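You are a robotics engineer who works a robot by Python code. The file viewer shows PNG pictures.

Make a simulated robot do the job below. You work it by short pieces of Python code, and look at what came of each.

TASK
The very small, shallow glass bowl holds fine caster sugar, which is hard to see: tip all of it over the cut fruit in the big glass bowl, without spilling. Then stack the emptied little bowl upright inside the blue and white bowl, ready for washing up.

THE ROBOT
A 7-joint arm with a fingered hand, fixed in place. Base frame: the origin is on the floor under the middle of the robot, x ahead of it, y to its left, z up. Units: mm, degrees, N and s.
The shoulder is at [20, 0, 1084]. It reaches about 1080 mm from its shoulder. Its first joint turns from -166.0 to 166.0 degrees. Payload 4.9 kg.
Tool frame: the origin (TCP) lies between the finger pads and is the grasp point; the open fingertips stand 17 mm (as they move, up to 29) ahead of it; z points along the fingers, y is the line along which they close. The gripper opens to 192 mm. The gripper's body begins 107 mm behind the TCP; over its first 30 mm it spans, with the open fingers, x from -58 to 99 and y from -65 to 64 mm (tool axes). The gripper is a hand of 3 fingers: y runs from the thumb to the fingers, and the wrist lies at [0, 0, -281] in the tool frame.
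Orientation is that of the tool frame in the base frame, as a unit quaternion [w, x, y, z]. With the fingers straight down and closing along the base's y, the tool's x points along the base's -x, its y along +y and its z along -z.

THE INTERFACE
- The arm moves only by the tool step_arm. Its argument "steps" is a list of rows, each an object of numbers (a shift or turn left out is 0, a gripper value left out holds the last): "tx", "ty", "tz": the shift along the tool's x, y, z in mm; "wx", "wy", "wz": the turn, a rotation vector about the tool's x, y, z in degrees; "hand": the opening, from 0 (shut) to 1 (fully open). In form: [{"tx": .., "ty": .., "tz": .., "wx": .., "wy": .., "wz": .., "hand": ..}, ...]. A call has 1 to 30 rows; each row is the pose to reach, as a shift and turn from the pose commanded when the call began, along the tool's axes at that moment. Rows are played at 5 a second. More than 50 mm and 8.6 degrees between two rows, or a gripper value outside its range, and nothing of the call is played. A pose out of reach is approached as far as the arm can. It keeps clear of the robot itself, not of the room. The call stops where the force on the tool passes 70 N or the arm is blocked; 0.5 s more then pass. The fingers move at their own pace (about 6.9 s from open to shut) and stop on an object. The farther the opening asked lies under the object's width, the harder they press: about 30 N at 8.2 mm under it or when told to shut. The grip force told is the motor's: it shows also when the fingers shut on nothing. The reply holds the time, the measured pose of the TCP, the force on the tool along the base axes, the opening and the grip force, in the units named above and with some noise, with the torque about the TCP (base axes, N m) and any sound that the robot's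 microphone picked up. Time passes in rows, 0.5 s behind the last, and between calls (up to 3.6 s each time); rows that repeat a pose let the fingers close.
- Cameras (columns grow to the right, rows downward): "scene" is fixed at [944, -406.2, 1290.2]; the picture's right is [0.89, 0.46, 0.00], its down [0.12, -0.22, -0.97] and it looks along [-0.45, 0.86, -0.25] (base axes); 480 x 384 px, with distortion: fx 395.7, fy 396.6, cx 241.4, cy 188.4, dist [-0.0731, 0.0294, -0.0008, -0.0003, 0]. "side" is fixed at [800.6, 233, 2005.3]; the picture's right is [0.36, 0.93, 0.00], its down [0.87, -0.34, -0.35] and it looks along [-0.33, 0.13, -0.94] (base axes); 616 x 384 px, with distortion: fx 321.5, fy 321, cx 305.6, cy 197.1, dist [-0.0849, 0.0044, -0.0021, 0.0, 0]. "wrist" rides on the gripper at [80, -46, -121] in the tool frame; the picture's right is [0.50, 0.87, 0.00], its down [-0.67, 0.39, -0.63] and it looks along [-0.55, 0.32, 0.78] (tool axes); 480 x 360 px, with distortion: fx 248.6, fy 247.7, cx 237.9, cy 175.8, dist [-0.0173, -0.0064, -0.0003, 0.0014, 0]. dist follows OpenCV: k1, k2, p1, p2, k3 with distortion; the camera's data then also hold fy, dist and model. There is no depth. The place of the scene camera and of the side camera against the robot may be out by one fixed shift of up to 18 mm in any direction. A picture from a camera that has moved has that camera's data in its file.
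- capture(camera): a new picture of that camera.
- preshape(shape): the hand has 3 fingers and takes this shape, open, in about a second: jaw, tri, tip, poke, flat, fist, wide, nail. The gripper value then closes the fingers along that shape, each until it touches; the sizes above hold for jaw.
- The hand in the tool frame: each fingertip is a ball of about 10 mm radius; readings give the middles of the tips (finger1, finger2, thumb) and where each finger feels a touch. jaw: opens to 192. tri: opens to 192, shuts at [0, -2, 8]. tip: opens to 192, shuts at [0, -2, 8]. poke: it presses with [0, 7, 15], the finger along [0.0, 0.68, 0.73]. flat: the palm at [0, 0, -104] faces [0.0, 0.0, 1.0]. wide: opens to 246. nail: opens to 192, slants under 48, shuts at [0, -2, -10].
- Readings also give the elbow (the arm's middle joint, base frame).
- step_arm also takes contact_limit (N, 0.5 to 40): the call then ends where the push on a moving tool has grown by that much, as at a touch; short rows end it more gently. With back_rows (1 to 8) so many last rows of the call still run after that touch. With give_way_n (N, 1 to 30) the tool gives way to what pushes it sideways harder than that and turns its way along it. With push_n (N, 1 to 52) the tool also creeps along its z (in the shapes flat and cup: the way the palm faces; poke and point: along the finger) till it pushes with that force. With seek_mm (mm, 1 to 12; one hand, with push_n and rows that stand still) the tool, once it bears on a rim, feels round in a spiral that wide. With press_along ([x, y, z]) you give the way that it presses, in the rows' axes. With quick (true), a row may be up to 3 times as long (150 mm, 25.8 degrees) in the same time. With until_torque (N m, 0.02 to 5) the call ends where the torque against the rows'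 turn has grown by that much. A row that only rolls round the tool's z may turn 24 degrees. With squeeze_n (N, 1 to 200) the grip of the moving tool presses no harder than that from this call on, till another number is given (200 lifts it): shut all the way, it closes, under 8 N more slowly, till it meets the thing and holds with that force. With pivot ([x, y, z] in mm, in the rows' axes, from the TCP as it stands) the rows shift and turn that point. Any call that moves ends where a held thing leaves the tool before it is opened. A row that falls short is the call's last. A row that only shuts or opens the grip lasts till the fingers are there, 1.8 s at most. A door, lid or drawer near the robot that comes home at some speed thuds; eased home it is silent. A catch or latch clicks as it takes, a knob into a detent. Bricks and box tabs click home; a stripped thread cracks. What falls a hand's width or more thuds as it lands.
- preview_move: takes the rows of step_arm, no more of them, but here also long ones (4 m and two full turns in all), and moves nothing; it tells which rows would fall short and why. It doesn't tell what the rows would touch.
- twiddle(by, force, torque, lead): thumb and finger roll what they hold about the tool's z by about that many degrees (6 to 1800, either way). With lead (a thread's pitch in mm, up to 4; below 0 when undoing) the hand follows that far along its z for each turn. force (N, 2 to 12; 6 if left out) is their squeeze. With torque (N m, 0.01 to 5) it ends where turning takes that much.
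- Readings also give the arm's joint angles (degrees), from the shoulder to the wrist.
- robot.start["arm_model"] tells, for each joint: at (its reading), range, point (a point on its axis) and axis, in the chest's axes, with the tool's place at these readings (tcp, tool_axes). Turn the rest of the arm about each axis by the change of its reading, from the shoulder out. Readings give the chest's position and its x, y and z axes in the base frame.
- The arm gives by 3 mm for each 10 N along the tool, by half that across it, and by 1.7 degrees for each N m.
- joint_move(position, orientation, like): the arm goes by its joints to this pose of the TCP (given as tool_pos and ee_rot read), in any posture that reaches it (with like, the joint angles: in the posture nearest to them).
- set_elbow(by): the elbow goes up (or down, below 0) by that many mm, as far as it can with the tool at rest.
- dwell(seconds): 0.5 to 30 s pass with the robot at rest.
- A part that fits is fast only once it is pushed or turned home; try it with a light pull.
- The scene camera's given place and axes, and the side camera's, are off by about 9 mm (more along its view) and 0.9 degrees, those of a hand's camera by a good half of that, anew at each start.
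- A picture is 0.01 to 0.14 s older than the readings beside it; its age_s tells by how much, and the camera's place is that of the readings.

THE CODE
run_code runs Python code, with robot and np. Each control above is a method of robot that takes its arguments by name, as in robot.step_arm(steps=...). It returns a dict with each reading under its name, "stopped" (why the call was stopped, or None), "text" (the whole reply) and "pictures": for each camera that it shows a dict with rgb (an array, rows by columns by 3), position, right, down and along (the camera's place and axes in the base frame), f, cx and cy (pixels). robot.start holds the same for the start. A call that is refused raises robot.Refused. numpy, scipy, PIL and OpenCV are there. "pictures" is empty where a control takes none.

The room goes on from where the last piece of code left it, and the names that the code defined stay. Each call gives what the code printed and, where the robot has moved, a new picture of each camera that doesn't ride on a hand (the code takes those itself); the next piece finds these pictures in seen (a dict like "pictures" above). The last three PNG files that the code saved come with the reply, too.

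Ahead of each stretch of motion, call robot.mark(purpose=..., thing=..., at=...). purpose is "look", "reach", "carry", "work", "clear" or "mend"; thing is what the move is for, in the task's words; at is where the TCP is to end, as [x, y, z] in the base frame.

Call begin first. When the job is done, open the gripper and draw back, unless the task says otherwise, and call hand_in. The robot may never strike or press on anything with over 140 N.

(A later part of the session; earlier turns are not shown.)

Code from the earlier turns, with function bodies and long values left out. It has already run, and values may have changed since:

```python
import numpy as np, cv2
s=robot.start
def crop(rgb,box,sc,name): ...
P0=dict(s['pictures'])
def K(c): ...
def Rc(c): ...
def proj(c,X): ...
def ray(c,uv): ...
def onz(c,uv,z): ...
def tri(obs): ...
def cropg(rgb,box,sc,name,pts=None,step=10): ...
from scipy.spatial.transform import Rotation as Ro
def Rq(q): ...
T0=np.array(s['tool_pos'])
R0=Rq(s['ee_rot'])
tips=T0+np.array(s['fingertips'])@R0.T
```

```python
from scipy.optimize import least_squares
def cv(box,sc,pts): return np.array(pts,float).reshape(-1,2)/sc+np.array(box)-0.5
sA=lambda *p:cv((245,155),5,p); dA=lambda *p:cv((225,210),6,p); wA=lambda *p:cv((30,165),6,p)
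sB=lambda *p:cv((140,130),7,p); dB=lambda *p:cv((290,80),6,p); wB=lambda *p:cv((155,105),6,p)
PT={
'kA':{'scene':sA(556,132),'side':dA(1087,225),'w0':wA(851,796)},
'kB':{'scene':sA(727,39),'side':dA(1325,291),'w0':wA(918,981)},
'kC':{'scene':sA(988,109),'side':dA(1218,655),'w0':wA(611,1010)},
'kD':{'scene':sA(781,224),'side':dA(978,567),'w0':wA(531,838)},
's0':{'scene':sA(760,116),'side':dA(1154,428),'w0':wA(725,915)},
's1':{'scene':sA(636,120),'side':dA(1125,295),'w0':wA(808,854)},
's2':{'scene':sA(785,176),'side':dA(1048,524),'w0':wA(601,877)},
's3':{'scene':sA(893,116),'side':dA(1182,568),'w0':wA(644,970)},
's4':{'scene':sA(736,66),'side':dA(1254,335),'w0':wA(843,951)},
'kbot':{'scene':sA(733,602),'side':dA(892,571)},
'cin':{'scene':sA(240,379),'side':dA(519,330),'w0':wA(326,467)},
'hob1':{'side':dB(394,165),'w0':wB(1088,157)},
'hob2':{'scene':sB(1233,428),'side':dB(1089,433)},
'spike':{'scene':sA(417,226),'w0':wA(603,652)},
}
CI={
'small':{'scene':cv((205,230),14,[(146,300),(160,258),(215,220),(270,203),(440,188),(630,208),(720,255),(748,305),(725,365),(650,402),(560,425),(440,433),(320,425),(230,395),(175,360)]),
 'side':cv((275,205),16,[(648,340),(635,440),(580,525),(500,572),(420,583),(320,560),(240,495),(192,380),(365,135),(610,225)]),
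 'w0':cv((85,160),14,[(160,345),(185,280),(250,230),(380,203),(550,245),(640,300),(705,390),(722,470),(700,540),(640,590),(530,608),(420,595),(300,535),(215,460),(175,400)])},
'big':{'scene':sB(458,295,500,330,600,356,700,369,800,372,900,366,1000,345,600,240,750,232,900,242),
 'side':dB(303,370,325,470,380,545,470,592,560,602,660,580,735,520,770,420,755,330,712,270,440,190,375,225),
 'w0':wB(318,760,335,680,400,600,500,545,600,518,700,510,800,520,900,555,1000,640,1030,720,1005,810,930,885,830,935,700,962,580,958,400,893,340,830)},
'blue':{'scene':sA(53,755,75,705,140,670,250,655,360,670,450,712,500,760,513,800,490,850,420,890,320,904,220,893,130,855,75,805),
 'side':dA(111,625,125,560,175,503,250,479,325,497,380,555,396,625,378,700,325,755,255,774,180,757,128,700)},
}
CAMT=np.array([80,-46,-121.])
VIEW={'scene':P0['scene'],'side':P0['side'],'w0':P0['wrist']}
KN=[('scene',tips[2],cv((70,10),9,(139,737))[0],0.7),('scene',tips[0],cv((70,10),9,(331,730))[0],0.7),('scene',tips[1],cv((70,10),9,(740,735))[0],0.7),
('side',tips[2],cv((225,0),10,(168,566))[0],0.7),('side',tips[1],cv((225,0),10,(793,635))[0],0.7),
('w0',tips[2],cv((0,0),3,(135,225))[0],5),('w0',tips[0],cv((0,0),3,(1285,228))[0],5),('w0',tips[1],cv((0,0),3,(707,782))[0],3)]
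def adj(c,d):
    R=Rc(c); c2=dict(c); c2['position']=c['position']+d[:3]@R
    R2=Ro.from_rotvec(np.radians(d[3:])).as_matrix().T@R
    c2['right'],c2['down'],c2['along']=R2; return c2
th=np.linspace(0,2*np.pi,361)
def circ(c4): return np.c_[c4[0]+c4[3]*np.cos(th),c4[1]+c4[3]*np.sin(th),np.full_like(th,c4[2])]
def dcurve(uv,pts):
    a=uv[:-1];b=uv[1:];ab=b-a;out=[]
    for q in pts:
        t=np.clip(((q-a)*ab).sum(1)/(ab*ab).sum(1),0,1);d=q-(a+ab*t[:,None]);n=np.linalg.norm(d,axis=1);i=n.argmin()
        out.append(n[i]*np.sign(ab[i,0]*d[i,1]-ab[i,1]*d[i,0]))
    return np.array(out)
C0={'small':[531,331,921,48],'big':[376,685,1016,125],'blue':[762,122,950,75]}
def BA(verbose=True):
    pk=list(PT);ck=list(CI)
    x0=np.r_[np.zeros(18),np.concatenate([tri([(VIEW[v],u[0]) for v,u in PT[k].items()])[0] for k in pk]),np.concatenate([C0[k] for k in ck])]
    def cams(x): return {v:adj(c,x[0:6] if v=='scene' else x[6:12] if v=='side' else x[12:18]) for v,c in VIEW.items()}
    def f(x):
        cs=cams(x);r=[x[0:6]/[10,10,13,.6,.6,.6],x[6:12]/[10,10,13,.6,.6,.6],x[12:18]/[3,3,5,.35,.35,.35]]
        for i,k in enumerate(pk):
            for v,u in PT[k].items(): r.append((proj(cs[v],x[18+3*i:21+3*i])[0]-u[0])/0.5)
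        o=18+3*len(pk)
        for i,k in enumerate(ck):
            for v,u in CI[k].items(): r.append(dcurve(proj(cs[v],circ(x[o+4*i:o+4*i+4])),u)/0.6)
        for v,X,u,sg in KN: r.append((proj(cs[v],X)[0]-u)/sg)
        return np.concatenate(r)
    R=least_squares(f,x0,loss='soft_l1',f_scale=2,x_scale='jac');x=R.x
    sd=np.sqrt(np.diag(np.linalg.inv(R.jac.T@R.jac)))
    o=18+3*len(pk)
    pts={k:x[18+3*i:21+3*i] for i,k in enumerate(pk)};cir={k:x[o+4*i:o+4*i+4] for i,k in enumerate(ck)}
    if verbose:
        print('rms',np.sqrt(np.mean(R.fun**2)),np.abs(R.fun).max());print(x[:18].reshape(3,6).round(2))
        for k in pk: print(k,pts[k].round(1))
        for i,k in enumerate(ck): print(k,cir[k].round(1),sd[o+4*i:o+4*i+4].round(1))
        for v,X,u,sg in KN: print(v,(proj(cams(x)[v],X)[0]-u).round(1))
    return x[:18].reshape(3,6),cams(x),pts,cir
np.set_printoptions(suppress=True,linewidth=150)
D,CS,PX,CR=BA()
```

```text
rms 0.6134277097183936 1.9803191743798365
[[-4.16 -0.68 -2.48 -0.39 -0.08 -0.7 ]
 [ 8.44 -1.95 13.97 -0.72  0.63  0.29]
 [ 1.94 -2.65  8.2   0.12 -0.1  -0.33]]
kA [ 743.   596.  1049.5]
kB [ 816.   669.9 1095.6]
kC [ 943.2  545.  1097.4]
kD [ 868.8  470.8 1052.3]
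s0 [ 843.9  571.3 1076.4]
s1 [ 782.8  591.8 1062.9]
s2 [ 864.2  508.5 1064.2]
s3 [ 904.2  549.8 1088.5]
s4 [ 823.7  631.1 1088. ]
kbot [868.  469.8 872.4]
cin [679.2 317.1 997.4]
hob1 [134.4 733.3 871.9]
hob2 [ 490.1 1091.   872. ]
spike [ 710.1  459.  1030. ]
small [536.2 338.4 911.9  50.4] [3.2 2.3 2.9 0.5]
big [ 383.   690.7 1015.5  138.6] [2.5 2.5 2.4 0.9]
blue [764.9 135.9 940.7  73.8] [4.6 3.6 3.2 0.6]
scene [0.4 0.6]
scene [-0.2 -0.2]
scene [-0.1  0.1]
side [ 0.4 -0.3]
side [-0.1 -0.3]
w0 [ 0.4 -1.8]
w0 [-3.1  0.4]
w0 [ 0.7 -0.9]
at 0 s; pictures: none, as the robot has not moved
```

```python
def envelope(c,cen,pts,zs):
    out=[]
    for z in zs:
        X=onz(c,pts,z); out.append(np.linalg.norm(X[:,:2]-cen[:2],axis=1).min())
    return np.array(out)
def dens(p,n=10):
    from scipy.interpolate import splprep,splev
    tck,u=splprep(np.array(p).T,s=0); return np.array(splev(np.linspace(0,1,200),tck)).T
sil=dens(cv((205,230),14,[(140,305),(185,425),(232,497),(270,538),(340,570),(440,587),(550,567),(620,533),(665,480),(705,410),(754,310)]))
zs=np.arange(868,914,4.);print(np.c_[zs,envelope(CS['scene'],CR['small'],sil,zs)].round(1))
sil=dens(sA(50,770,62,825,90,880,130,932,180,972,230,993,280,1001,340,993,400,965,450,922,490,870,514,805))
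zs=np.arange(872,944,5.);print(np.c_[zs,envelope(CS['scene'],CR['blue'],sil,zs)].round(1))
# blue floor ring
fl={'scene':sA(190,877,215,864,260,860,310,868,345,885),'side':dA(203,625,220,580,262,561,300,580,318,625,300,668,260,685,220,668)}
r=least_squares(lambda x:np.concatenate([dcurve(proj(CS[v],circ(x)),u) for v,u in fl.items()]),[765,136,882,32]);print('blue floor',r.x,r.fun.round(1))
for z in (868,872,876): 
    X=onz(CS['scene'],sA(183,980,220,1000,280,1009,335,1000),z);print(z,np.linalg.norm(X[:,:2]-CR['blue'][:2],axis=1))
# fruit
print(tri([(CS['scene'],sB(690,345)[0]),(CS['side'],dB(500,385)[0]),(CS['w0'],wB(650,680)[0])]))
print(tri([(CS['scene'],sB(690,275)[0]),(CS['side'],dB(575,252)[0]),(CS['w0'],wB(915,680)[0])]))
print(tri([(CS['scene'],sB(920,295)[0]),(CS['side'],dB(700,400)[0]),(CS['w0'],wB(675,900)[0])]))
AM=s['arm_model'];CH=np.array(s['chest position'])
def fk(q,all=False):
    R=np.eye(3);t=np.zeros(3);P=[]
    for i in range(7):
        a=np.array(AM['axis'][i]);pt=np.array(AM['point'][i]);P.append(R@pt+t+CH)
        Ri=Ro.from_rotvec(a/np.linalg.norm(a)*np.radians(q[i]-AM['at'][i])).as_matrix()
        t=R@(pt-Ri@pt)+t;R=R@Ri
    T=R@np.array(AM['tcp'])+t+CH;Rt=R@np.array(AM['tool_axes']).T
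    return (T,Rt,np.array(P)) if all else (T,Rt)
rg=np.array(AM['range'])
def ik(T,R,q0):
    def f(q):
        t,r=fk(q);return np.r_[t-T,300*Ro.from_matrix(r@R.T).as_rotvec(),0.02*(q-q0)]
    r=least_squares(f,np.clip(q0,rg[:,0]+.1,rg[:,1]-.1),bounds=(rg[:,0],rg[:,1]));return r.x,np.linalg.norm(r.fun[:6])
ez=np.array([0,0,1.])
def Rg(az,lean):
    o=np.array([np.cos(np.radians(az)),np.sin(np.radians(az)),0]);a=np.radians(lean)
    z=-np.cos(a)*ez-np.sin(a)*o;y=np.cos(a)*o-np.sin(a)*ez;return np.c_[np.cross(y,z),y,z],o
for az in (100,115,130):
    q=np.array(s['joint angles']);print(az)
    R,o=Rg(az,18)
    seq=[(np.r_[CR['small'][:2],905]+50*o,R),(np.r_[CR['small'][:2],1080]+50*o,R)]
    for t in (0,30,60,90,120):
        Rt,_=Rg(az,18-t);lip=np.r_[CR['big'][:2],1090-min(t,60)*.66]
        seq.append((lip-Rt@np.array([0,-98,28]),Rt))
    seq.append((np.r_[CR['blue'][:2],940]+35*o,Rg(az,0)[0]))
    for T,R in seq:
        q,e=ik(T,R,q);print(T.round(),q.round(),round(e,1),fk(q,1)[2][5].round())
```

```text
[[868.   17.1]
 [872.   24.3]
 [876.   30.8]
 [880.   35. ]
 [884.   37.5]
 [888.   39.6]
 [892.   41.6]
 [896.   43.4]
 [900.   45.1]
 [904.   46.8]
 [908.   48.4]
 [912.   50.1]]
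[[872.   28.7]
 [877.   35.2]
 [882.   41.3]
 [887.   46.6]
 [892.   51.1]
 [897.   55.1]
 [902.   58.5]
 [907.   61.6]
 [912.   64.5]
 [917.   67.1]
 [922.   69.4]
 [927.   71.4]
 [932.   72.9]
 [937.   74. ]
 [942.   74.4]]
blue floor [764.44961429 134.08310085 884.7442674   32.03724763] [-0.2 -0.  -0.3  0.   0.5 -0.1  0.3  0.5 -0.2 -0.3 -0.1 -0.  -0.1]
868 [32.57629508 29.79931717 27.59610007 29.83124866]
872 [35.58137512 34.36677836 32.67872953 33.34690748]
876 [39.06486342 39.08592728 37.78335134 37.26982934]
(array([363.42769169, 674.2530787 , 992.14745666]), [array([1.5, 0.2]), array([-1.7, -0.3]), array([1.1, 0.5])])
(array([ 307.33107176,  758.02706817, 1001.11301802]), [array([-1.3,  0.7]), array([0.3, 0.6]), array([0.6, 1.7])])
(array([ 440.87478417,  750.71227287, 1020.92933907]), [array([ 0.8, -3.2]), array([-3.7,  4.6]), array([ 5.7, -0.2])])
100
[528. 388. 905.] [-50.  39.  10.  67. -14.  75. -45.] 0.0 [ 512.  473. 1172.]
[ 528.  388. 1080.] [-50.  37.   2.  58. -14.  95. -50.] 0.0 [ 512.  473. 1347.]
[ 365.  791. 1086.] [-75.  72. -12.  19. -11. 100. -29.] 138.0 [ 279.  708. 1331.]
[ 367.  779. 1118.] [-69.  69. -12.  17.   5.  90. -30.] 52.3 [ 347.  661. 1372.]
[ 374.  744. 1137.] [-60.  39.  -2.  53.  30.  58. -48.] 0.0 [ 406.  559. 1346.]
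[ 382.  694. 1152.] [-48.  21.  11.  74.  80.  50. -96.] 0.0 [ 429.  431. 1239.]
[ 391.  644. 1140.] [ -39.   23.   23.   79.  117.   75. -133.] 0.0 [ 439.  373. 1082.]
[759. 170. 940.] [-18.  58.   2.  36.  -0.  83. -82.] 0.0 [ 759.  170. 1221.]
115
[515. 384. 905.] [-51.  33.  13.  75. -17.  69. -56.] 0.0 [ 478.  462. 1172.]
[ 515.  384. 1080.] [-51.  29.   5.  67. -16.  87. -62.] 0.0 [ 478.  462. 1347.]
[ 340.  783. 1086.] [-77.  72. -12.  20. -14. 100. -42.] 115.7 [ 248.  718. 1332.]
[ 345.  772. 1118.] [-69.  68. -12.  16.   8.  93. -44.] 48.7 [ 342.  662. 1374.]
[ 360.  740. 1137.] [-58.  47.  -5.  43.  36.  72. -61.] 0.0 [ 440.  569. 1346.]
[ 381.  694. 1152.] [-45.  34.   5.  62.  75.  67. -95.] 0.0 [ 494.  452. 1239.]
[ 403.  647. 1140.] [ -37.   39.   13.   67.  106.   85. -120.] 0.0 [ 519.  398. 1082.]
[750. 168. 940.] [-18.  55.   2.  42.  -0.  81. -97.] 0.0 [ 750.  168. 1221.]
130
[504. 377. 905.] [-52.  26.  15.  83. -20.  61. -67.] 0.0 [ 448.  443. 1172.]
[ 504.  377. 1080.] [-52.  22.   7.  75. -18.  80. -74.] 0.0 [ 448.  443. 1347.]
[ 318.  769. 1086.] [-79.  71. -12.  20. -17. 100. -55.] 88.0 [ 223.  725. 1335.]
[ 325.  760. 1118.] [-70.  68. -12.  16.  10.  96. -58.] 44.3 [ 338.  662. 1377.]
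[ 348.  732. 1137.] [-57.  63. -11.  23.  40.  90. -68.] 0.0 [ 469.  588. 1346.]
[ 381.  693. 1152.] [-44.  51.  -2.  44.  72.  85. -92.] 0.0 [ 553.  489. 1239.]
[ 414.  654. 1140.] [ -37.   57.    4.   47.  101.   96. -107.] 0.0 [ 590.  443. 1082.]
[742. 163. 940.] [ -18.   53.    3.   45.   -0.   79. -112.] 0.0 [ 742.  163. 1221.]
at 0 s; pictures: none, as the robot has not moved
```

```python
from scipy.spatial.transform import Slerp
def u(az): return np.array([np.cos(np.radians(az)),np.sin(np.radians(az)),0])
AZ=155
q=np.array(s['joint angles'])
R,o=Rg(AZ,23)
seq=[(np.r_[CR['small'][:2],905]+50*o,R),(np.r_[CR['small'][:2],1060]+50*o,R)]
for t,az,near in ((0,155,80),(15,150,72),(30,143,62),(45,134,40),(60,125,15),(75,120,0),(90,120,0),(105,120,0),(125,120,0)):
    Rt,_=Rg(az,23-t);lip=np.r_[CR['big'][:2],1085-min(t,60)*.6]-near*u(62)
    seq.append((lip-Rt@np.array([0,-96,35]),Rt))
seq.append((np.r_[CR['blue'][:2],1060]+35*o,Rg(AZ,5)[0]))
seq.append((np.r_[CR['blue'][:2],940]+35*o,Rg(AZ,5)[0]))
for T,R in seq:
    q,e=ik(T,R,q);W=fk(q,1)[2][5];print(T.round(),q.round(),round(e,1),W.round(),np.linalg.norm(W-[21,0,1084]).round())
CMD={'T':np.array(s['tool_pos'],float),'R':R0.copy(),'h':1.0}
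def rows_for(poses):
    rows=[]
    for T,R,h in poses:
        d=CMD['R'].T@(T-CMD['T']);w=np.degrees(Ro.from_matrix(CMD['R'].T@R).as_rotvec())
        r=dict(zip(('tx','ty','tz','wx','wy','wz'),map(float,np.r_[d,w])))
        if h is not None: r['hand']=float(h)
        rows.append(r)
    return rows
def ease(n):
    t=np.arange(1,n+1)/n;return t*t*(3-2*t)
def line(T,R,n,h=None,via=None):
    sl=Slerp([0,1],Ro.from_matrix([CMD['R'],R]));out=[]
    for e in ease(n):
        X=CMD['T']+(T-CMD['T'])*e if via is None else (1-e)**2*CMD['T']+2*e*(1-e)*via+e*e*T
        out.append((X,sl(e).as_matrix(),h))
    return out
def chk(poses):
    Ts=[CMD['T']]+[p[0] for p in poses];Rs=[CMD['R']]+[p[1] for p in poses]
    print('max step',max(np.linalg.norm(a-b) for a,b in zip(Ts,Ts[1:])).round(1),max(np.degrees(Ro.from_matrix(a.T@b).magnitude()) for a,b in zip(Rs,Rs[1:])).round(1))
def go(poses,**kw):
    global LAST
    r=robot.step_arm(steps=rows_for(poses),**kw);LAST=r
    if r['stopped']:
        CMD['T']=np.array(r['tool_pos'],float);CMD['R']=Rq(r['ee_rot'])
    else:
        CMD['T']=poses[-1][0].copy();CMD['R']=poses[-1][1].copy()
    print(r['text']);print('err',(np.array(r['tool_pos'])-poses[-1][0]).round(1),np.degrees(Ro.from_matrix(Rq(r['ee_rot'])@poses[-1][1].T).as_rotvec()).round(2))
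    return r
RG,o=Rg(AZ,23)
wallpt=np.r_[CR['small'][:2],CR['small'][2]-12]+o*(50-12*.42)
TG=wallpt-RG@np.array([0,-3,8])
TP=TG-RG[:,2]*70
poses=line(TP,RG,27,h=0.25,via=TP-RG[:,2]*190)
chk(poses);print(TG,TP);print(robot.preview_move(steps=rows_for(poses))['text'])
```

```text
[491. 360. 905.] [-54.  15.  19.  97. -31.  48. -80.] 0.0 [ 391.  406. 1164.] 555.0
[ 491.  360. 1060.] [-54.  10.  11.  92. -25.  65. -91.] 0.0 [ 391.  406. 1319.] 598.0
[ 253.  663. 1080.] [-84.  49.  -2.  47. -22.  94. -71.] 0.0 [ 153.  710. 1339.] 765.0
[ 263.  677. 1097.] [-79.  56.  -8.  34.  -8. 100. -72.] 0.0 [ 229.  697. 1376.] 783.0
[ 281.  691. 1113.] [-72.  67. -12.  17.   7. 106. -69.] 0.7 [ 308.  669. 1392.] 791.0
[ 312.  710. 1126.] [-65.  67. -12.  15.  21. 101. -63.] 1.3 [ 384.  633. 1387.] 790.0
[ 344.  723. 1135.] [-59.  53.  -6.  34.  34.  84. -65.] 0.0 [ 441.  584. 1359.] 771.0
[ 367.  718. 1146.] [-53.  43.  -1.  47.  49.  73. -75.] 0.0 [ 478.  526. 1319.] 735.0
[ 380.  695. 1151.] [-46.  39.   3.  55.  68.  73. -90.] 0.0 [ 510.  471. 1261.] 701.0
[ 394.  672. 1149.] [ -41.   39.    7.   59.   85.   78. -104.] 0.0 [ 533.  431. 1188.] 677.0
[ 410.  644. 1136.] [ -36.   44.   12.   60.  104.   90. -116.] 0.0 [ 548.  406. 1077.] 665.0
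[ 733.  151. 1060.] [ -19.   44.    2.   46.   -3.   84. -136.] 0.0 [ 711.  161. 1340.] 753.0
[733. 151. 940.] [ -19.   42.    9.   55.   -4.   70. -135.] 0.0 [ 711.  161. 1220.] 721.0
max step 29.1 3.8
[490.1575929  359.93065054 906.10725364] [465.36900639 371.48975826 970.54259338]
every row is in reach
fingertips at the last pose, as now bent (base frame): [[386.0, 308.0, 944.0], [463.0, 473.0, 944.0], [557.0, 329.0, 1006.0]]
at 0 s; pictures: scene, side
```

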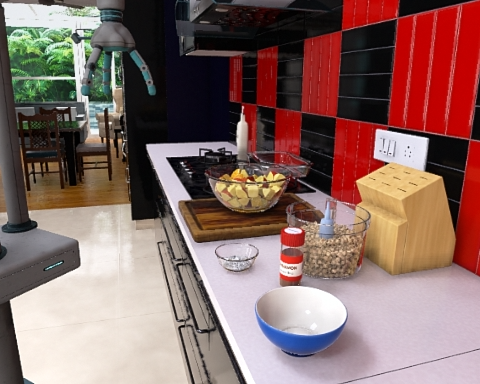

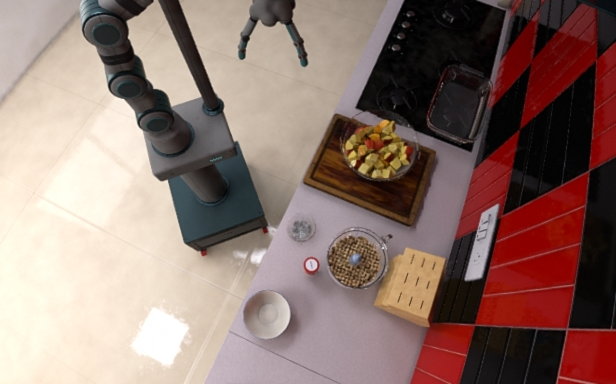

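```python
robot.mark(purpose='reach',thing='very small glass bowl of sugar',at=TG.round().tolist())
r=go(poses)
def wcap():
    return robot.capture(camera='wrist')['pictures']['wrist']
W1=wcap();R1=r
c=adj(W1,D[2])
def tipsw(r): return np.array(r['tool_pos'])+np.array(r['fingertips'])@Rq(r['ee_rot']).T
cropg(W1['rgb'],(0,0,480,360),3,'a.png',np.r_[proj(c,circ(CR['small'])[::4]),proj(c,circ(CR['blue'])[::4]),proj(c,tipsw(r)),proj(c,np.array(list(PX.values())))],step=20)
S1=robot.capture(camera='scene')['pictures']['scene']
cropg(S1['rgb'],(120,130,280,290),7,'b.png',proj(CS['scene'],tipsw(r)))
S1d=robot.capture(camera='side')['pictures']['side']
cropg(S1d['rgb'],(250,150,350,250),9,'c.png',proj(CS['side'],tipsw(r)))
```

```text
t: 5.8
tool_pos: [466.6, 371.9, 971.7]
ee_rot: [0.108, -0.525, 0.827, -0.166]
ft_force: [0.7, 0.2, 0.1]
moment: [-0.03, 0.01, 0.02]
grip_width: 48.2
grasp_force: 0.1
shape: jaw
fingertips: [[28.4, 17.0, 8.1], [-28.1, 17.1, 8.2], [-0.2, -33.3, 6.9]]
joint angles: [-56.7, 9.5, 18.2, 95.9, -27.7, 56.1, -82.6]
elbow: [102.2, 122.6, 1403.5]
joints allow a turn about the tool's z of: [250.0, -90.0]
chest position: [1.0, -0.5, 1083.6]
chest axes: [[1.0, 0.0, 0.0], [0.0, 1.0, -0.0001], [0.0, 0.0001, 1.0]]
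err [1.2 0.4 1.2] [ 0.29  0.02 -0.13]
at 6 s; pictures: scene, side, a.png, b.png, c.png
```

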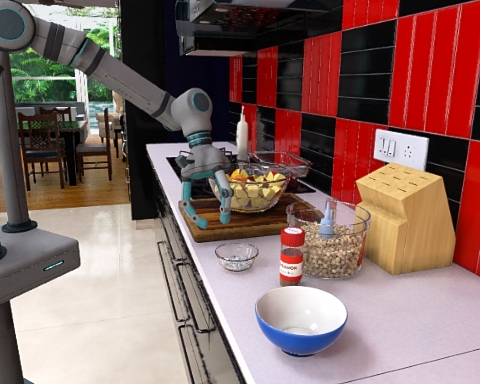

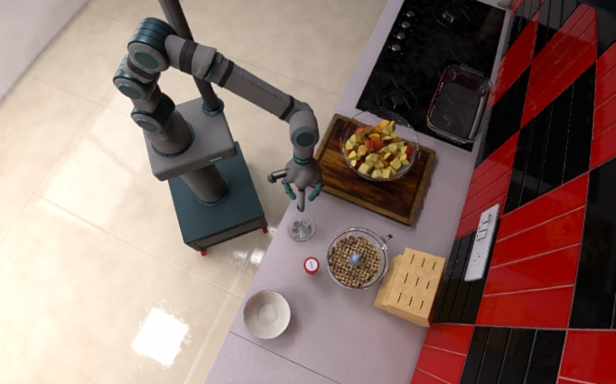

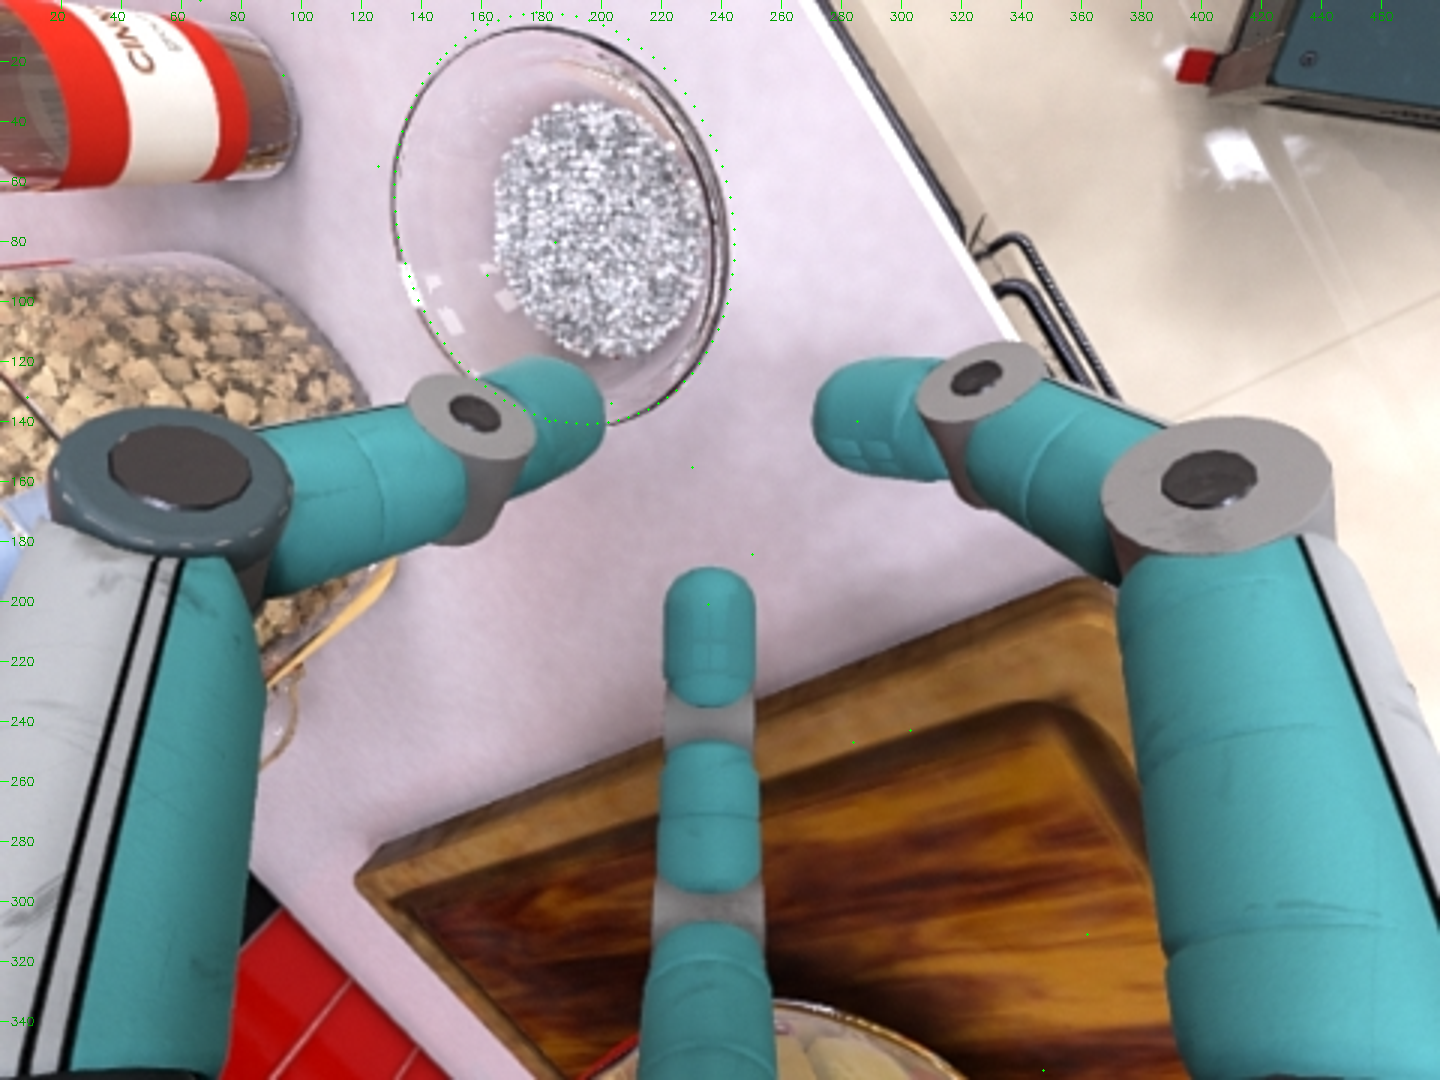

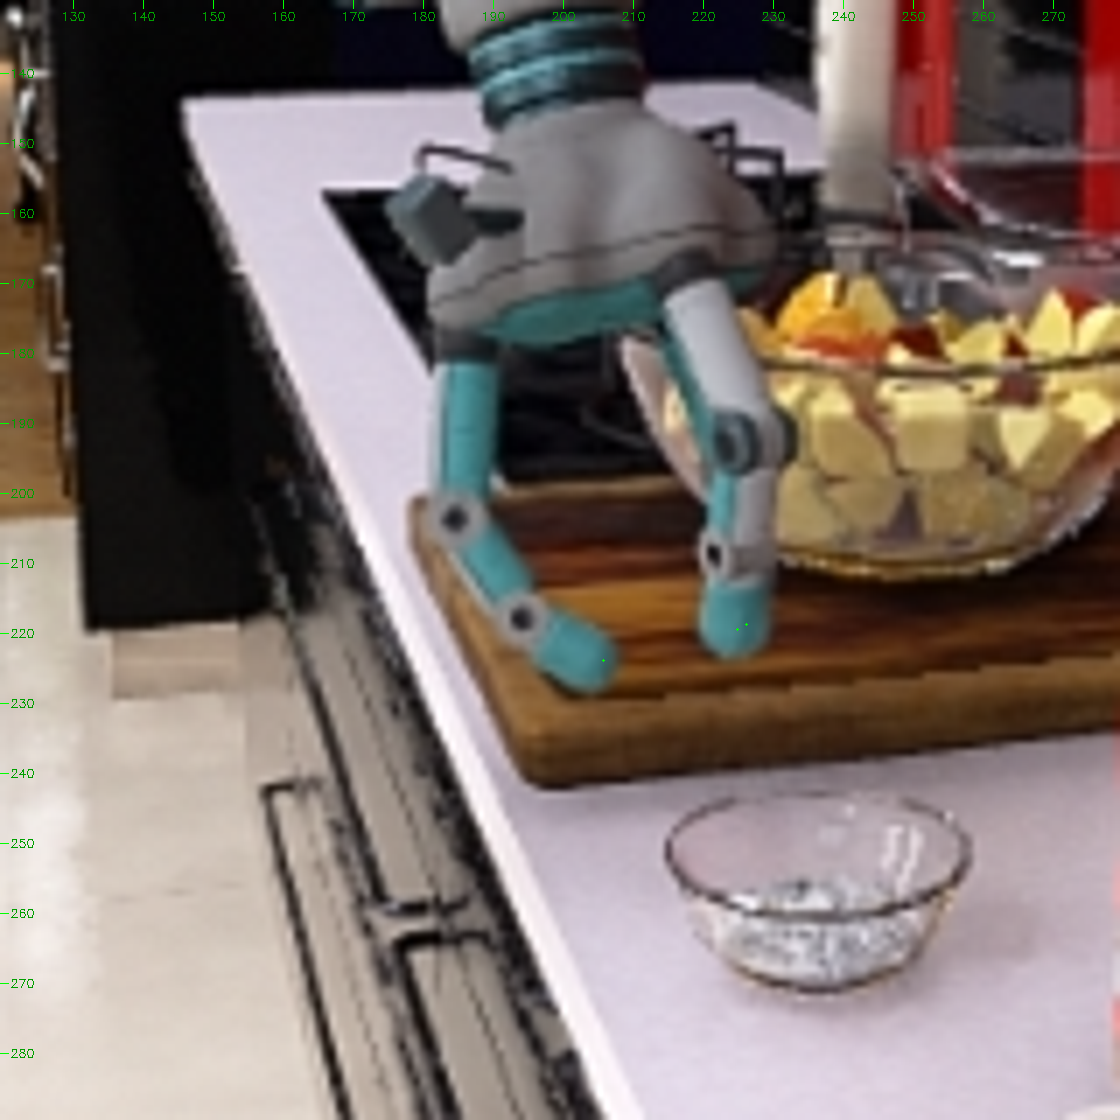

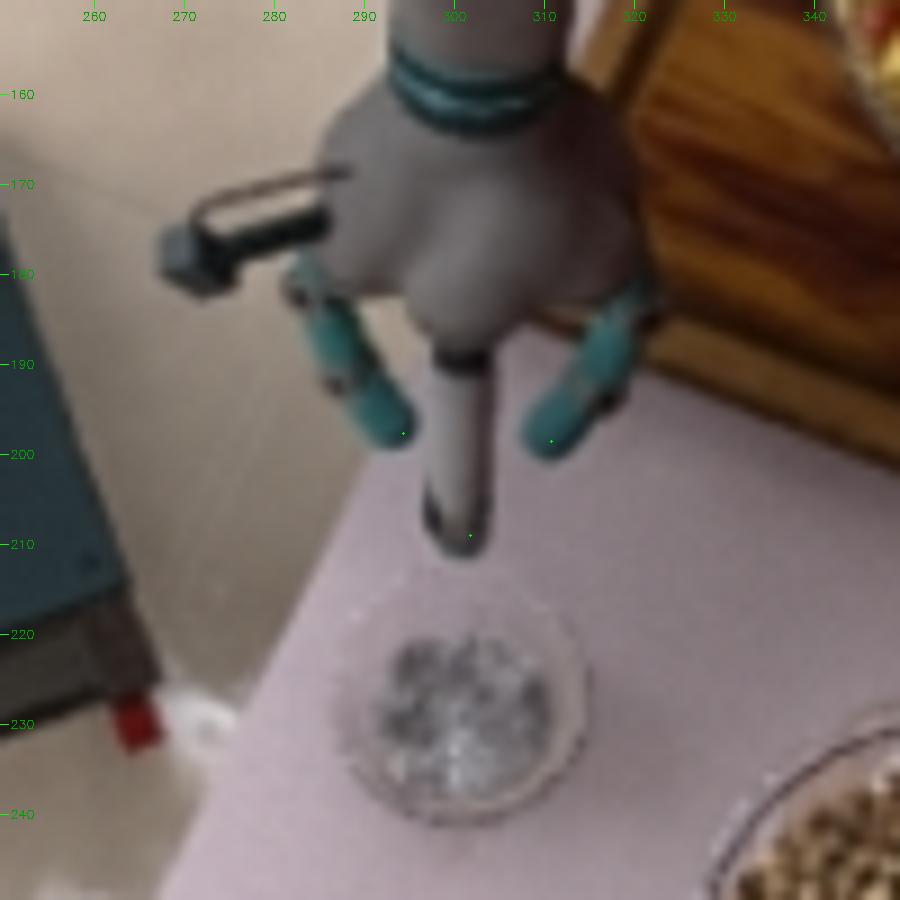

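```python
VIEW['w1']=W1
w3=lambda *p:cv((0,0),3,p)
CI['small']['w1']=w3(393,200,398,145,420,90,470,42,530,27,590,42,640,78,680,130,708,200,713,270,700,345,660,400,615,423,460,362,425,315,400,255)
t1=tipsw(R1)
KN+= [('w1',t1[2],w3(545,419)[0],1.5),('w1',t1[0],w3(872,417)[0],1.5),('w1',t1[1],w3(709.5,613)[0],1),
('scene',t1[0],cv((120,130),7,(590,660))[0],.6),('scene',t1[2],cv((120,130),7,(734,624))[0],.6),
('side',t1[0],cv((250,150),9,(390,424))[0],.6),('side',t1[1],cv((250,150),9,(549,434))[0],.6),('side',t1[2],cv((250,150),9,(462,533))[0],.6)]
D,CS,PX,CR=BA()
cropg(W1['rgb'],(110,0,330,230),5,'a.png',np.r_[proj(CS['w1'],circ(CR['small'])[::4]),proj(CS['w1'],t1)],step=20)
sug=w3(497,190,520,130,580,101,640,118,690,190,700,280,670,340,620,357,560,340,510,275)
for z in (874,878,882,886):
    X=onz(CS['w1'],sug,z);r_=least_squares(lambda x:np.linalg.norm(X[:,:2]-x[:2],axis=1)-x[2],[536,338,30]);print(z,r_.x)
```

```text
rms 0.8435450352354478 3.708818294587318
[[ 4.9   0.32 -6.31 -0.36 -0.37 -0.91]
 [11.5  -1.46  8.27 -0.81  0.64 -0.07]
 [ 1.25 -3.15  7.69 -0.    0.13 -0.61]]
kA [ 746.3  601.3 1049.3]
kB [ 819.1  676.  1095.8]
kC [ 947.8  551.1 1097.8]
kD [ 873.6  476.1 1052.2]
s0 [ 847.9  577.  1076.4]
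s1 [ 786.3  597.3 1062.9]
s2 [ 868.7  514.  1064.2]
s3 [ 908.6  555.8 1088.7]
s4 [ 827.1  637.  1088.2]
kbot [873.1 475.2 871.3]
cin [683.9 320.4 996.5]
hob1 [133.7 735.7 869.6]
hob2 [ 489.4 1097.9  871.1]
spike [ 714.1  463.3 1029.4]
small [540.5 341.3 910.   49.8] [0.7 0.6 1.  0.3]
big [ 383.6  694.2 1014.7  139.4] [1.1 1.1 1.2 0.5]
blue [771.3 138.7 939.5  74.2] [1.4 1.6 1.6 0.4]
scene [0.2 0.4]
scene [-0.2 -0.4]
scene [-0.5  0. ]
side [ 0.5 -0.6]
side [-0.4 -0.3]
w0 [ 1.3 -2.2]
w0 [-3.3  2.4]
w0 [ 0.1 -1.1]
w1 [2.  0.8]
w1 [-4.6  2.1]
w1 [-0.5 -2.6]
scene [ 0.2 -0.4]
scene [-0.1 -0.4]
side [0.6 0.3]
side [-0.7  0.2]
side [-0.1 -0.4]
874 [544.00334211 342.75615433  36.81768795]
878 [541.90688381 342.02811273  36.14639909]
882 [539.81042534 341.300071    35.47511022]
886 [537.71396674 340.57202917  34.80382135]
at 6 s; pictures: a.png
```

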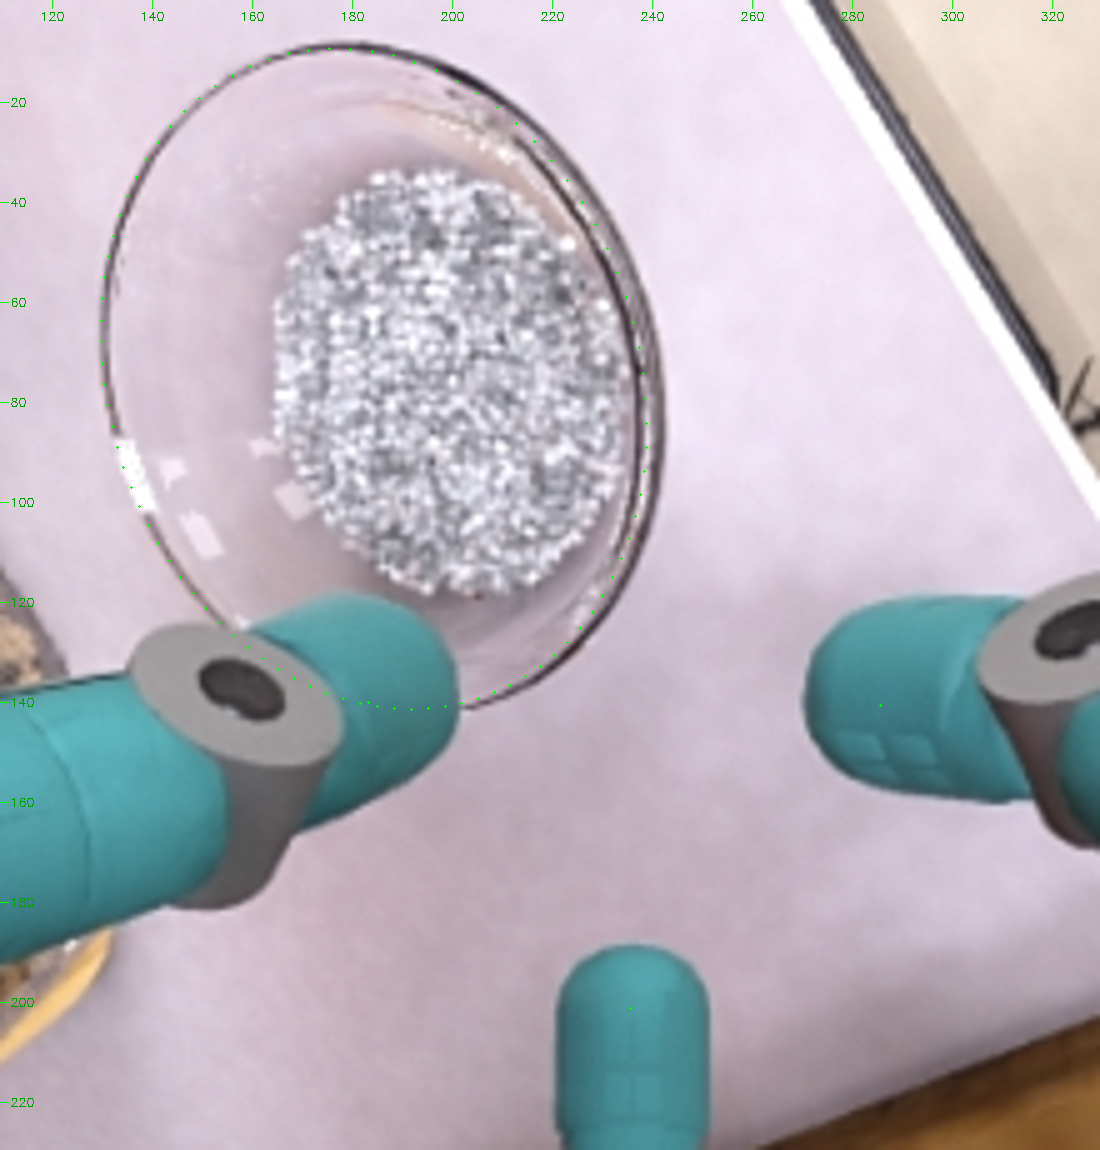

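```python
OFF=np.array([1.0,0.3,1.0])
wallpt=np.r_[CR['small'][:2],CR['small'][2]-12.5]+o*44.2
TG=wallpt-RG@np.array([0,-3,8])
robot.mark(purpose='reach',thing='very small glass bowl of sugar',at=TG.round().tolist())
poses=line(TG-OFF,RG,9,h=0.17);chk(poses)
r=go(poses);R2=r
W2=wcap();c=adj(W2,D[2])
cropg(W2['rgb'],(60,0,330,250),4,'a.png',np.r_[proj(c,circ(CR['small'])[::4]),proj(c,tipsw(r))],step=20)
S2=robot.capture(camera='scene')['pictures']['scene']
cropg(S2['rgb'],(180,200,280,290),10,'b.png',proj(CS['scene'],tipsw(r)))
print(tipsw(r))
```

```text
max step 12.3 0.0
t: 8.0
tool_pos: [495.1, 362.3, 903.2]
ee_rot: [0.107, -0.525, 0.827, -0.167]
ft_force: [-0.9, 0.2, 0.5]
moment: [0.01, 0.02, -0.01]
grip_width: 31.4
grasp_force: 0.0
shape: jaw
fingertips: [[22.6, 12.6, 8.3], [-22.4, 13.4, 8.1], [-0.2, -25.9, 8.0]]
joint angles: [-53.4, 14.7, 21.4, 94.8, -30.7, 48.5, -81.0]
elbow: [127.9, 148.7, 1382.0]
joints allow a turn about the tool's z of: [250.0, -90.0]
chest position: [1.0, -0.5, 1083.6]
chest axes: [[1.0, 0.0, -0.0001], [0.0, 1.0, -0.0001], [0.0001, 0.0001, 1.0]]
err [1.  0.1 0.5] [ 0.13  0.06 -0.16]
[[477.91515599 345.42629714 890.61551399]
 [496.31246501 386.50203385 890.56190339]
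 [519.59536446 351.00808456 905.9055065 ]]
at 8 s; pictures: scene, side, a.png, b.png
```

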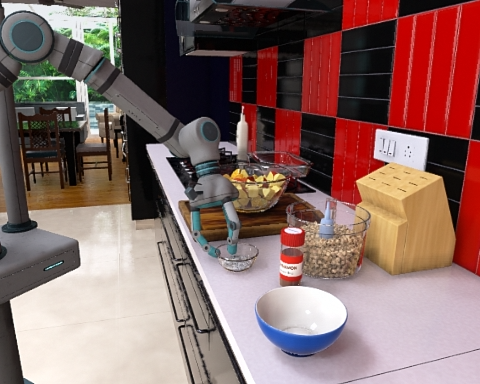

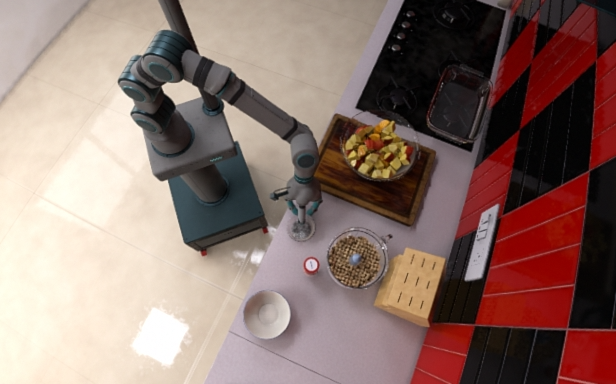

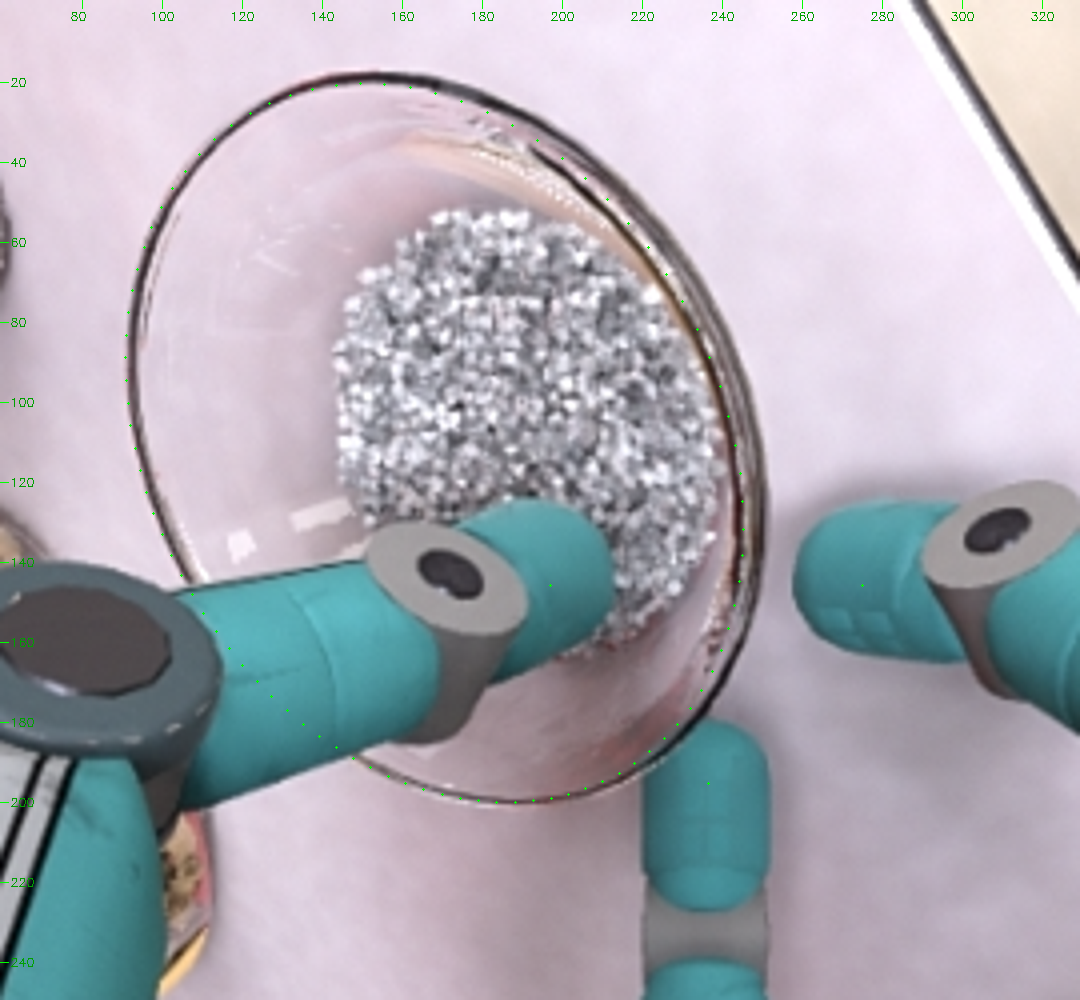

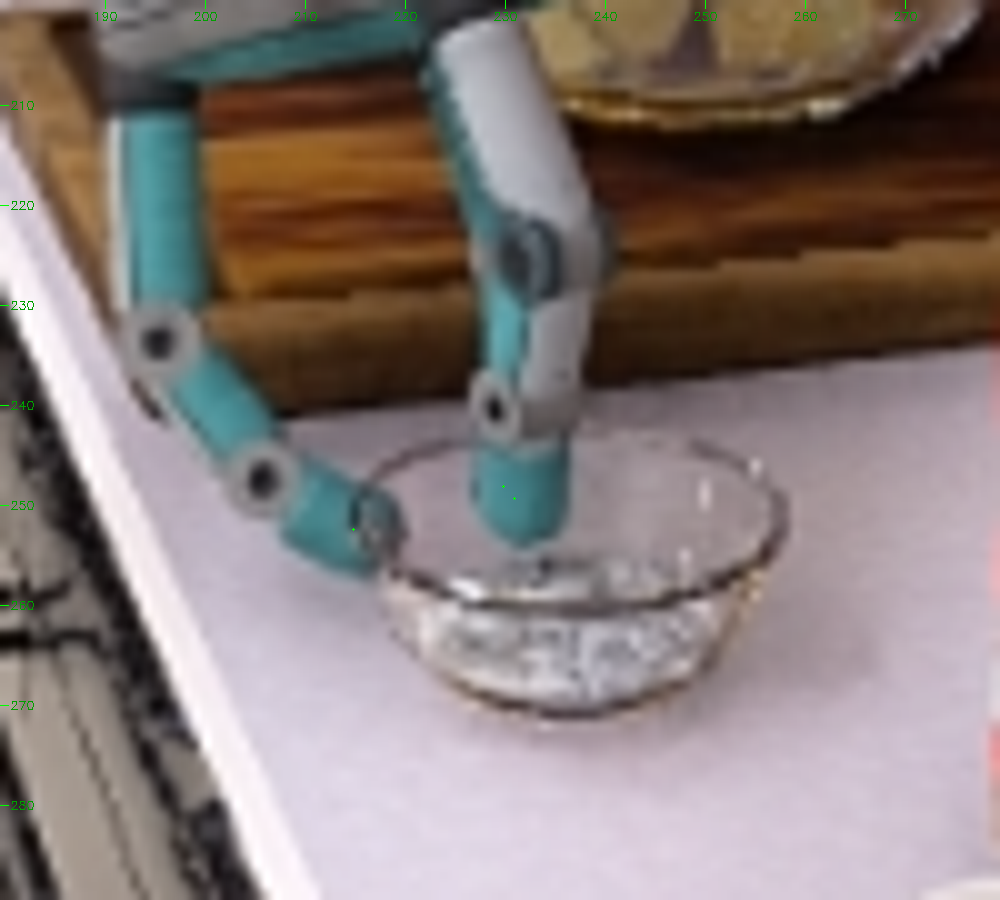

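```python
r=go([(CMD['T'],CMD['R'],0.0)]*2,squeeze_n=25);R3=r
W3=wcap();c=adj(W3,D[2])
cropg(W3['rgb'],(60,0,330,250),4,'a.png',np.r_[proj(c,circ(CR['small'])[::4]),proj(c,tipsw(r))],step=20)
S3=robot.capture(camera='scene')['pictures']['scene']
cropg(S3['rgb'],(180,200,280,290),10,'b.png',np.r_[proj(CS['scene'],tipsw(r)),proj(CS['scene'],circ(CR['small'])[::6])])
print(tipsw(r))
```

```text
t: 9.9
tool_pos: [495.0, 362.5, 903.3]
ee_rot: [0.107, -0.525, 0.827, -0.167]
ft_force: [-1.6, 1.5, 1.4]
mean force: [-0.3, 0.23, 0.1]
moment: [0.06, 0.07, -0.04]
grip_width: 3.9
grasp_force: 25.1
shape: jaw
fingertips: [[4.8, 4.9, 5.0], [-4.4, 5.0, 6.1], [-0.4, -9.8, 6.9]]
touch: [-, -, [0.2, -3.6, 6.3]]
joint angles: [-53.5, 14.7, 21.4, 94.8, -30.7, 48.5, -80.9]
elbow: [127.9, 148.7, 1382.0]
joints allow a turn about the tool's z of: [250.0, -90.0]
chest position: [1.0, -0.5, 1083.6]
chest axes: [[1.0, 0.0, 0.0], [0.0, 1.0, -0.0001], [0.0, 0.0001, 1.0]]
err [0.9 0.3 0.6] [ 0.13  0.06 -0.16]
[[490.63823717 359.2575786  896.77989813]
 [494.85485358 367.44318945 895.74263204]
 [505.77249432 357.88556601 900.75630879]]
at 10 s; pictures: scene, side, a.png, b.png
```

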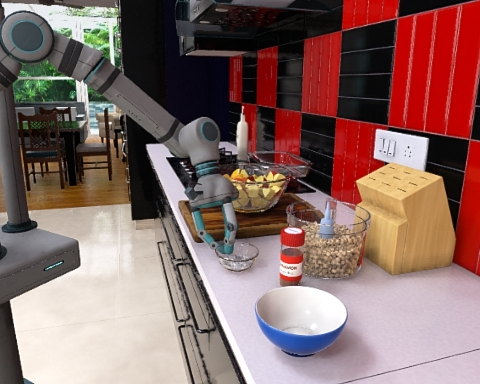

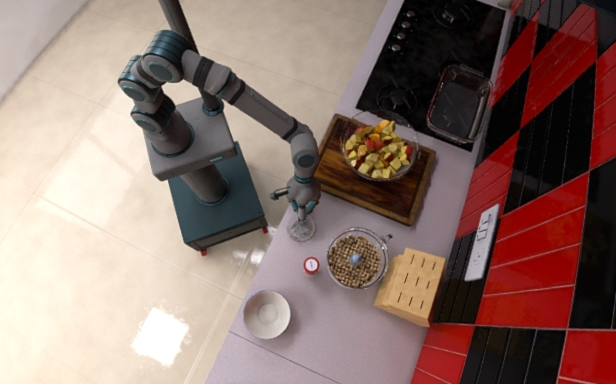

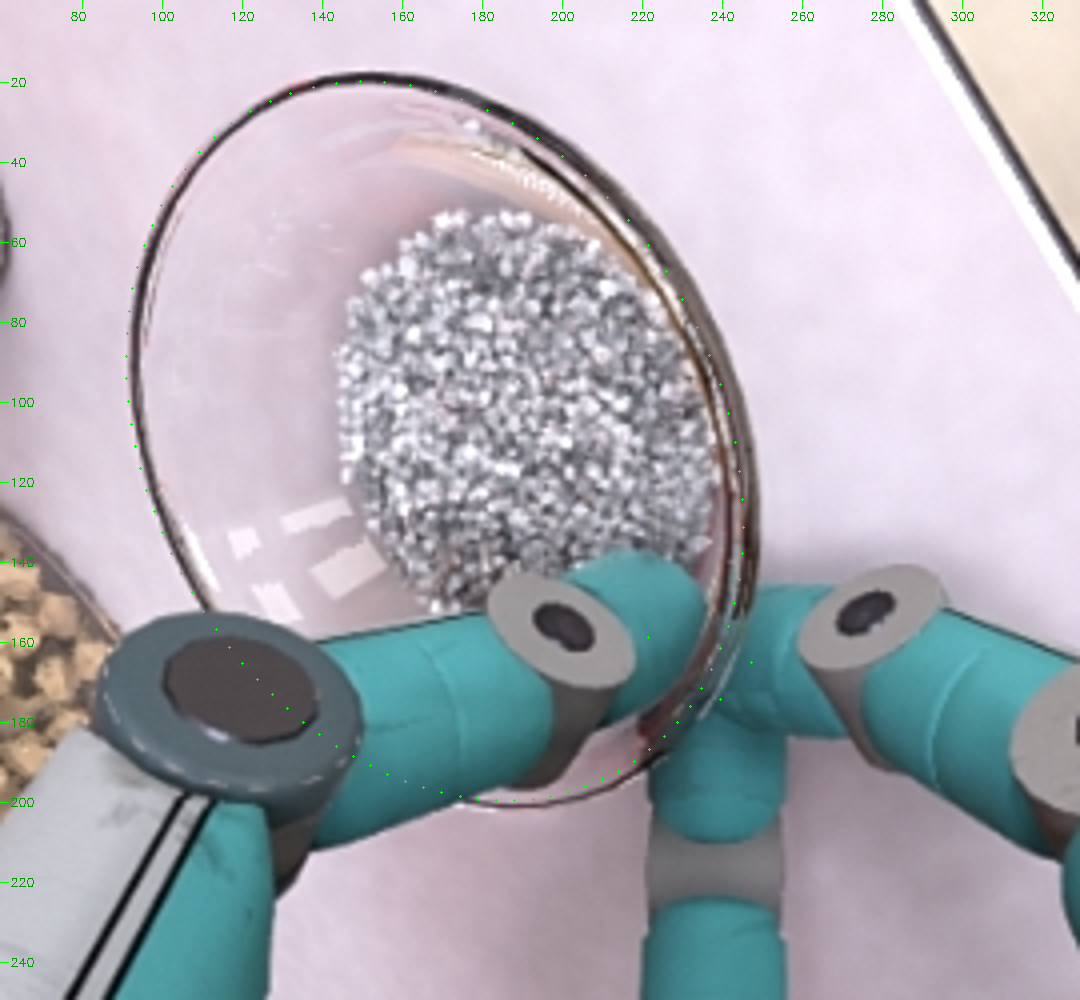

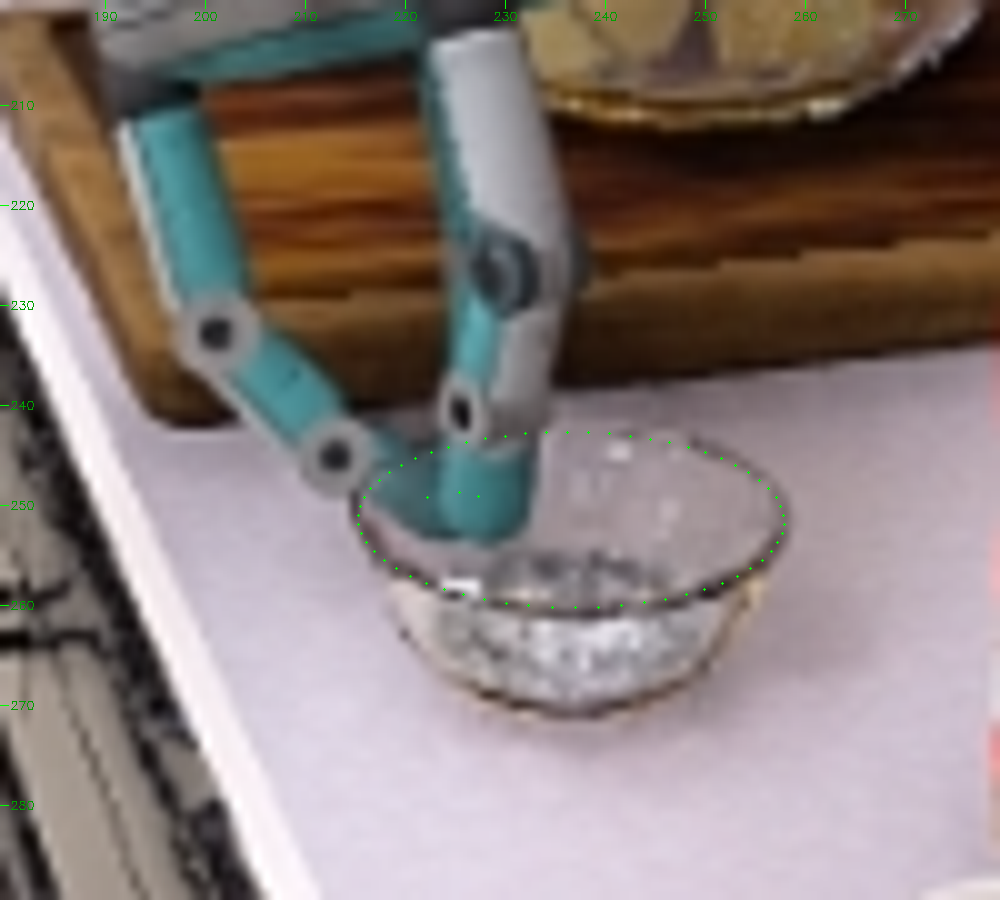

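```python
robot.mark(purpose='carry',thing='very small glass bowl of sugar',at=(TG+[0,0,25]).round().tolist())
r=go(line(CMD['T']+[0,0,25],RG,5));R4=r
W4=wcap();c=adj(W4,D[2])
cs=CR['small']+[0,0,25,0]
cropg(W4['rgb'],(60,0,330,250),4,'a.png',np.r_[proj(c,circ(cs)[::4]),proj(c,tipsw(r))],step=20)
S4=robot.capture(camera='scene')['pictures']['scene']
cropg(S4['rgb'],(180,200,280,290),10,'b.png',np.r_[proj(CS['scene'],tipsw(r)),proj(CS['scene'],circ(cs)[::6])])
```

```text
t: 11.8
tool_pos: [496.3, 362.4, 928.5]
ee_rot: [0.108, -0.526, 0.827, -0.167]
ft_force: [-0.3, 1.1, -0.3]
moment: [0.04, 0.15, 0.06]
grip_width: 4.0
grasp_force: 25.1
shape: jaw
fingertips: [[3.2, 5.2, 4.6], [-5.0, 4.3, 6.6], [-1.1, -10.4, 7.4]]
touch: [-, -, [-1.6, -5.6, 5.6]]
joint angles: [-53.4, 13.4, 20.1, 94.4, -29.3, 50.9, -83.0]
elbow: [124.1, 139.5, 1389.2]
joints allow a turn about the tool's z of: [250.0, -90.0]
chest position: [1.1, -0.5, 1083.6]
chest axes: [[1.0, 0.0, -0.0001], [0.0, 1.0, -0.0001], [0.0001, 0.0001, 1.0]]
err [2.2 0.2 0.8] [ 0.18 -0.02 -0.05]
at 12 s; pictures: scene, side, a.png, b.png
```

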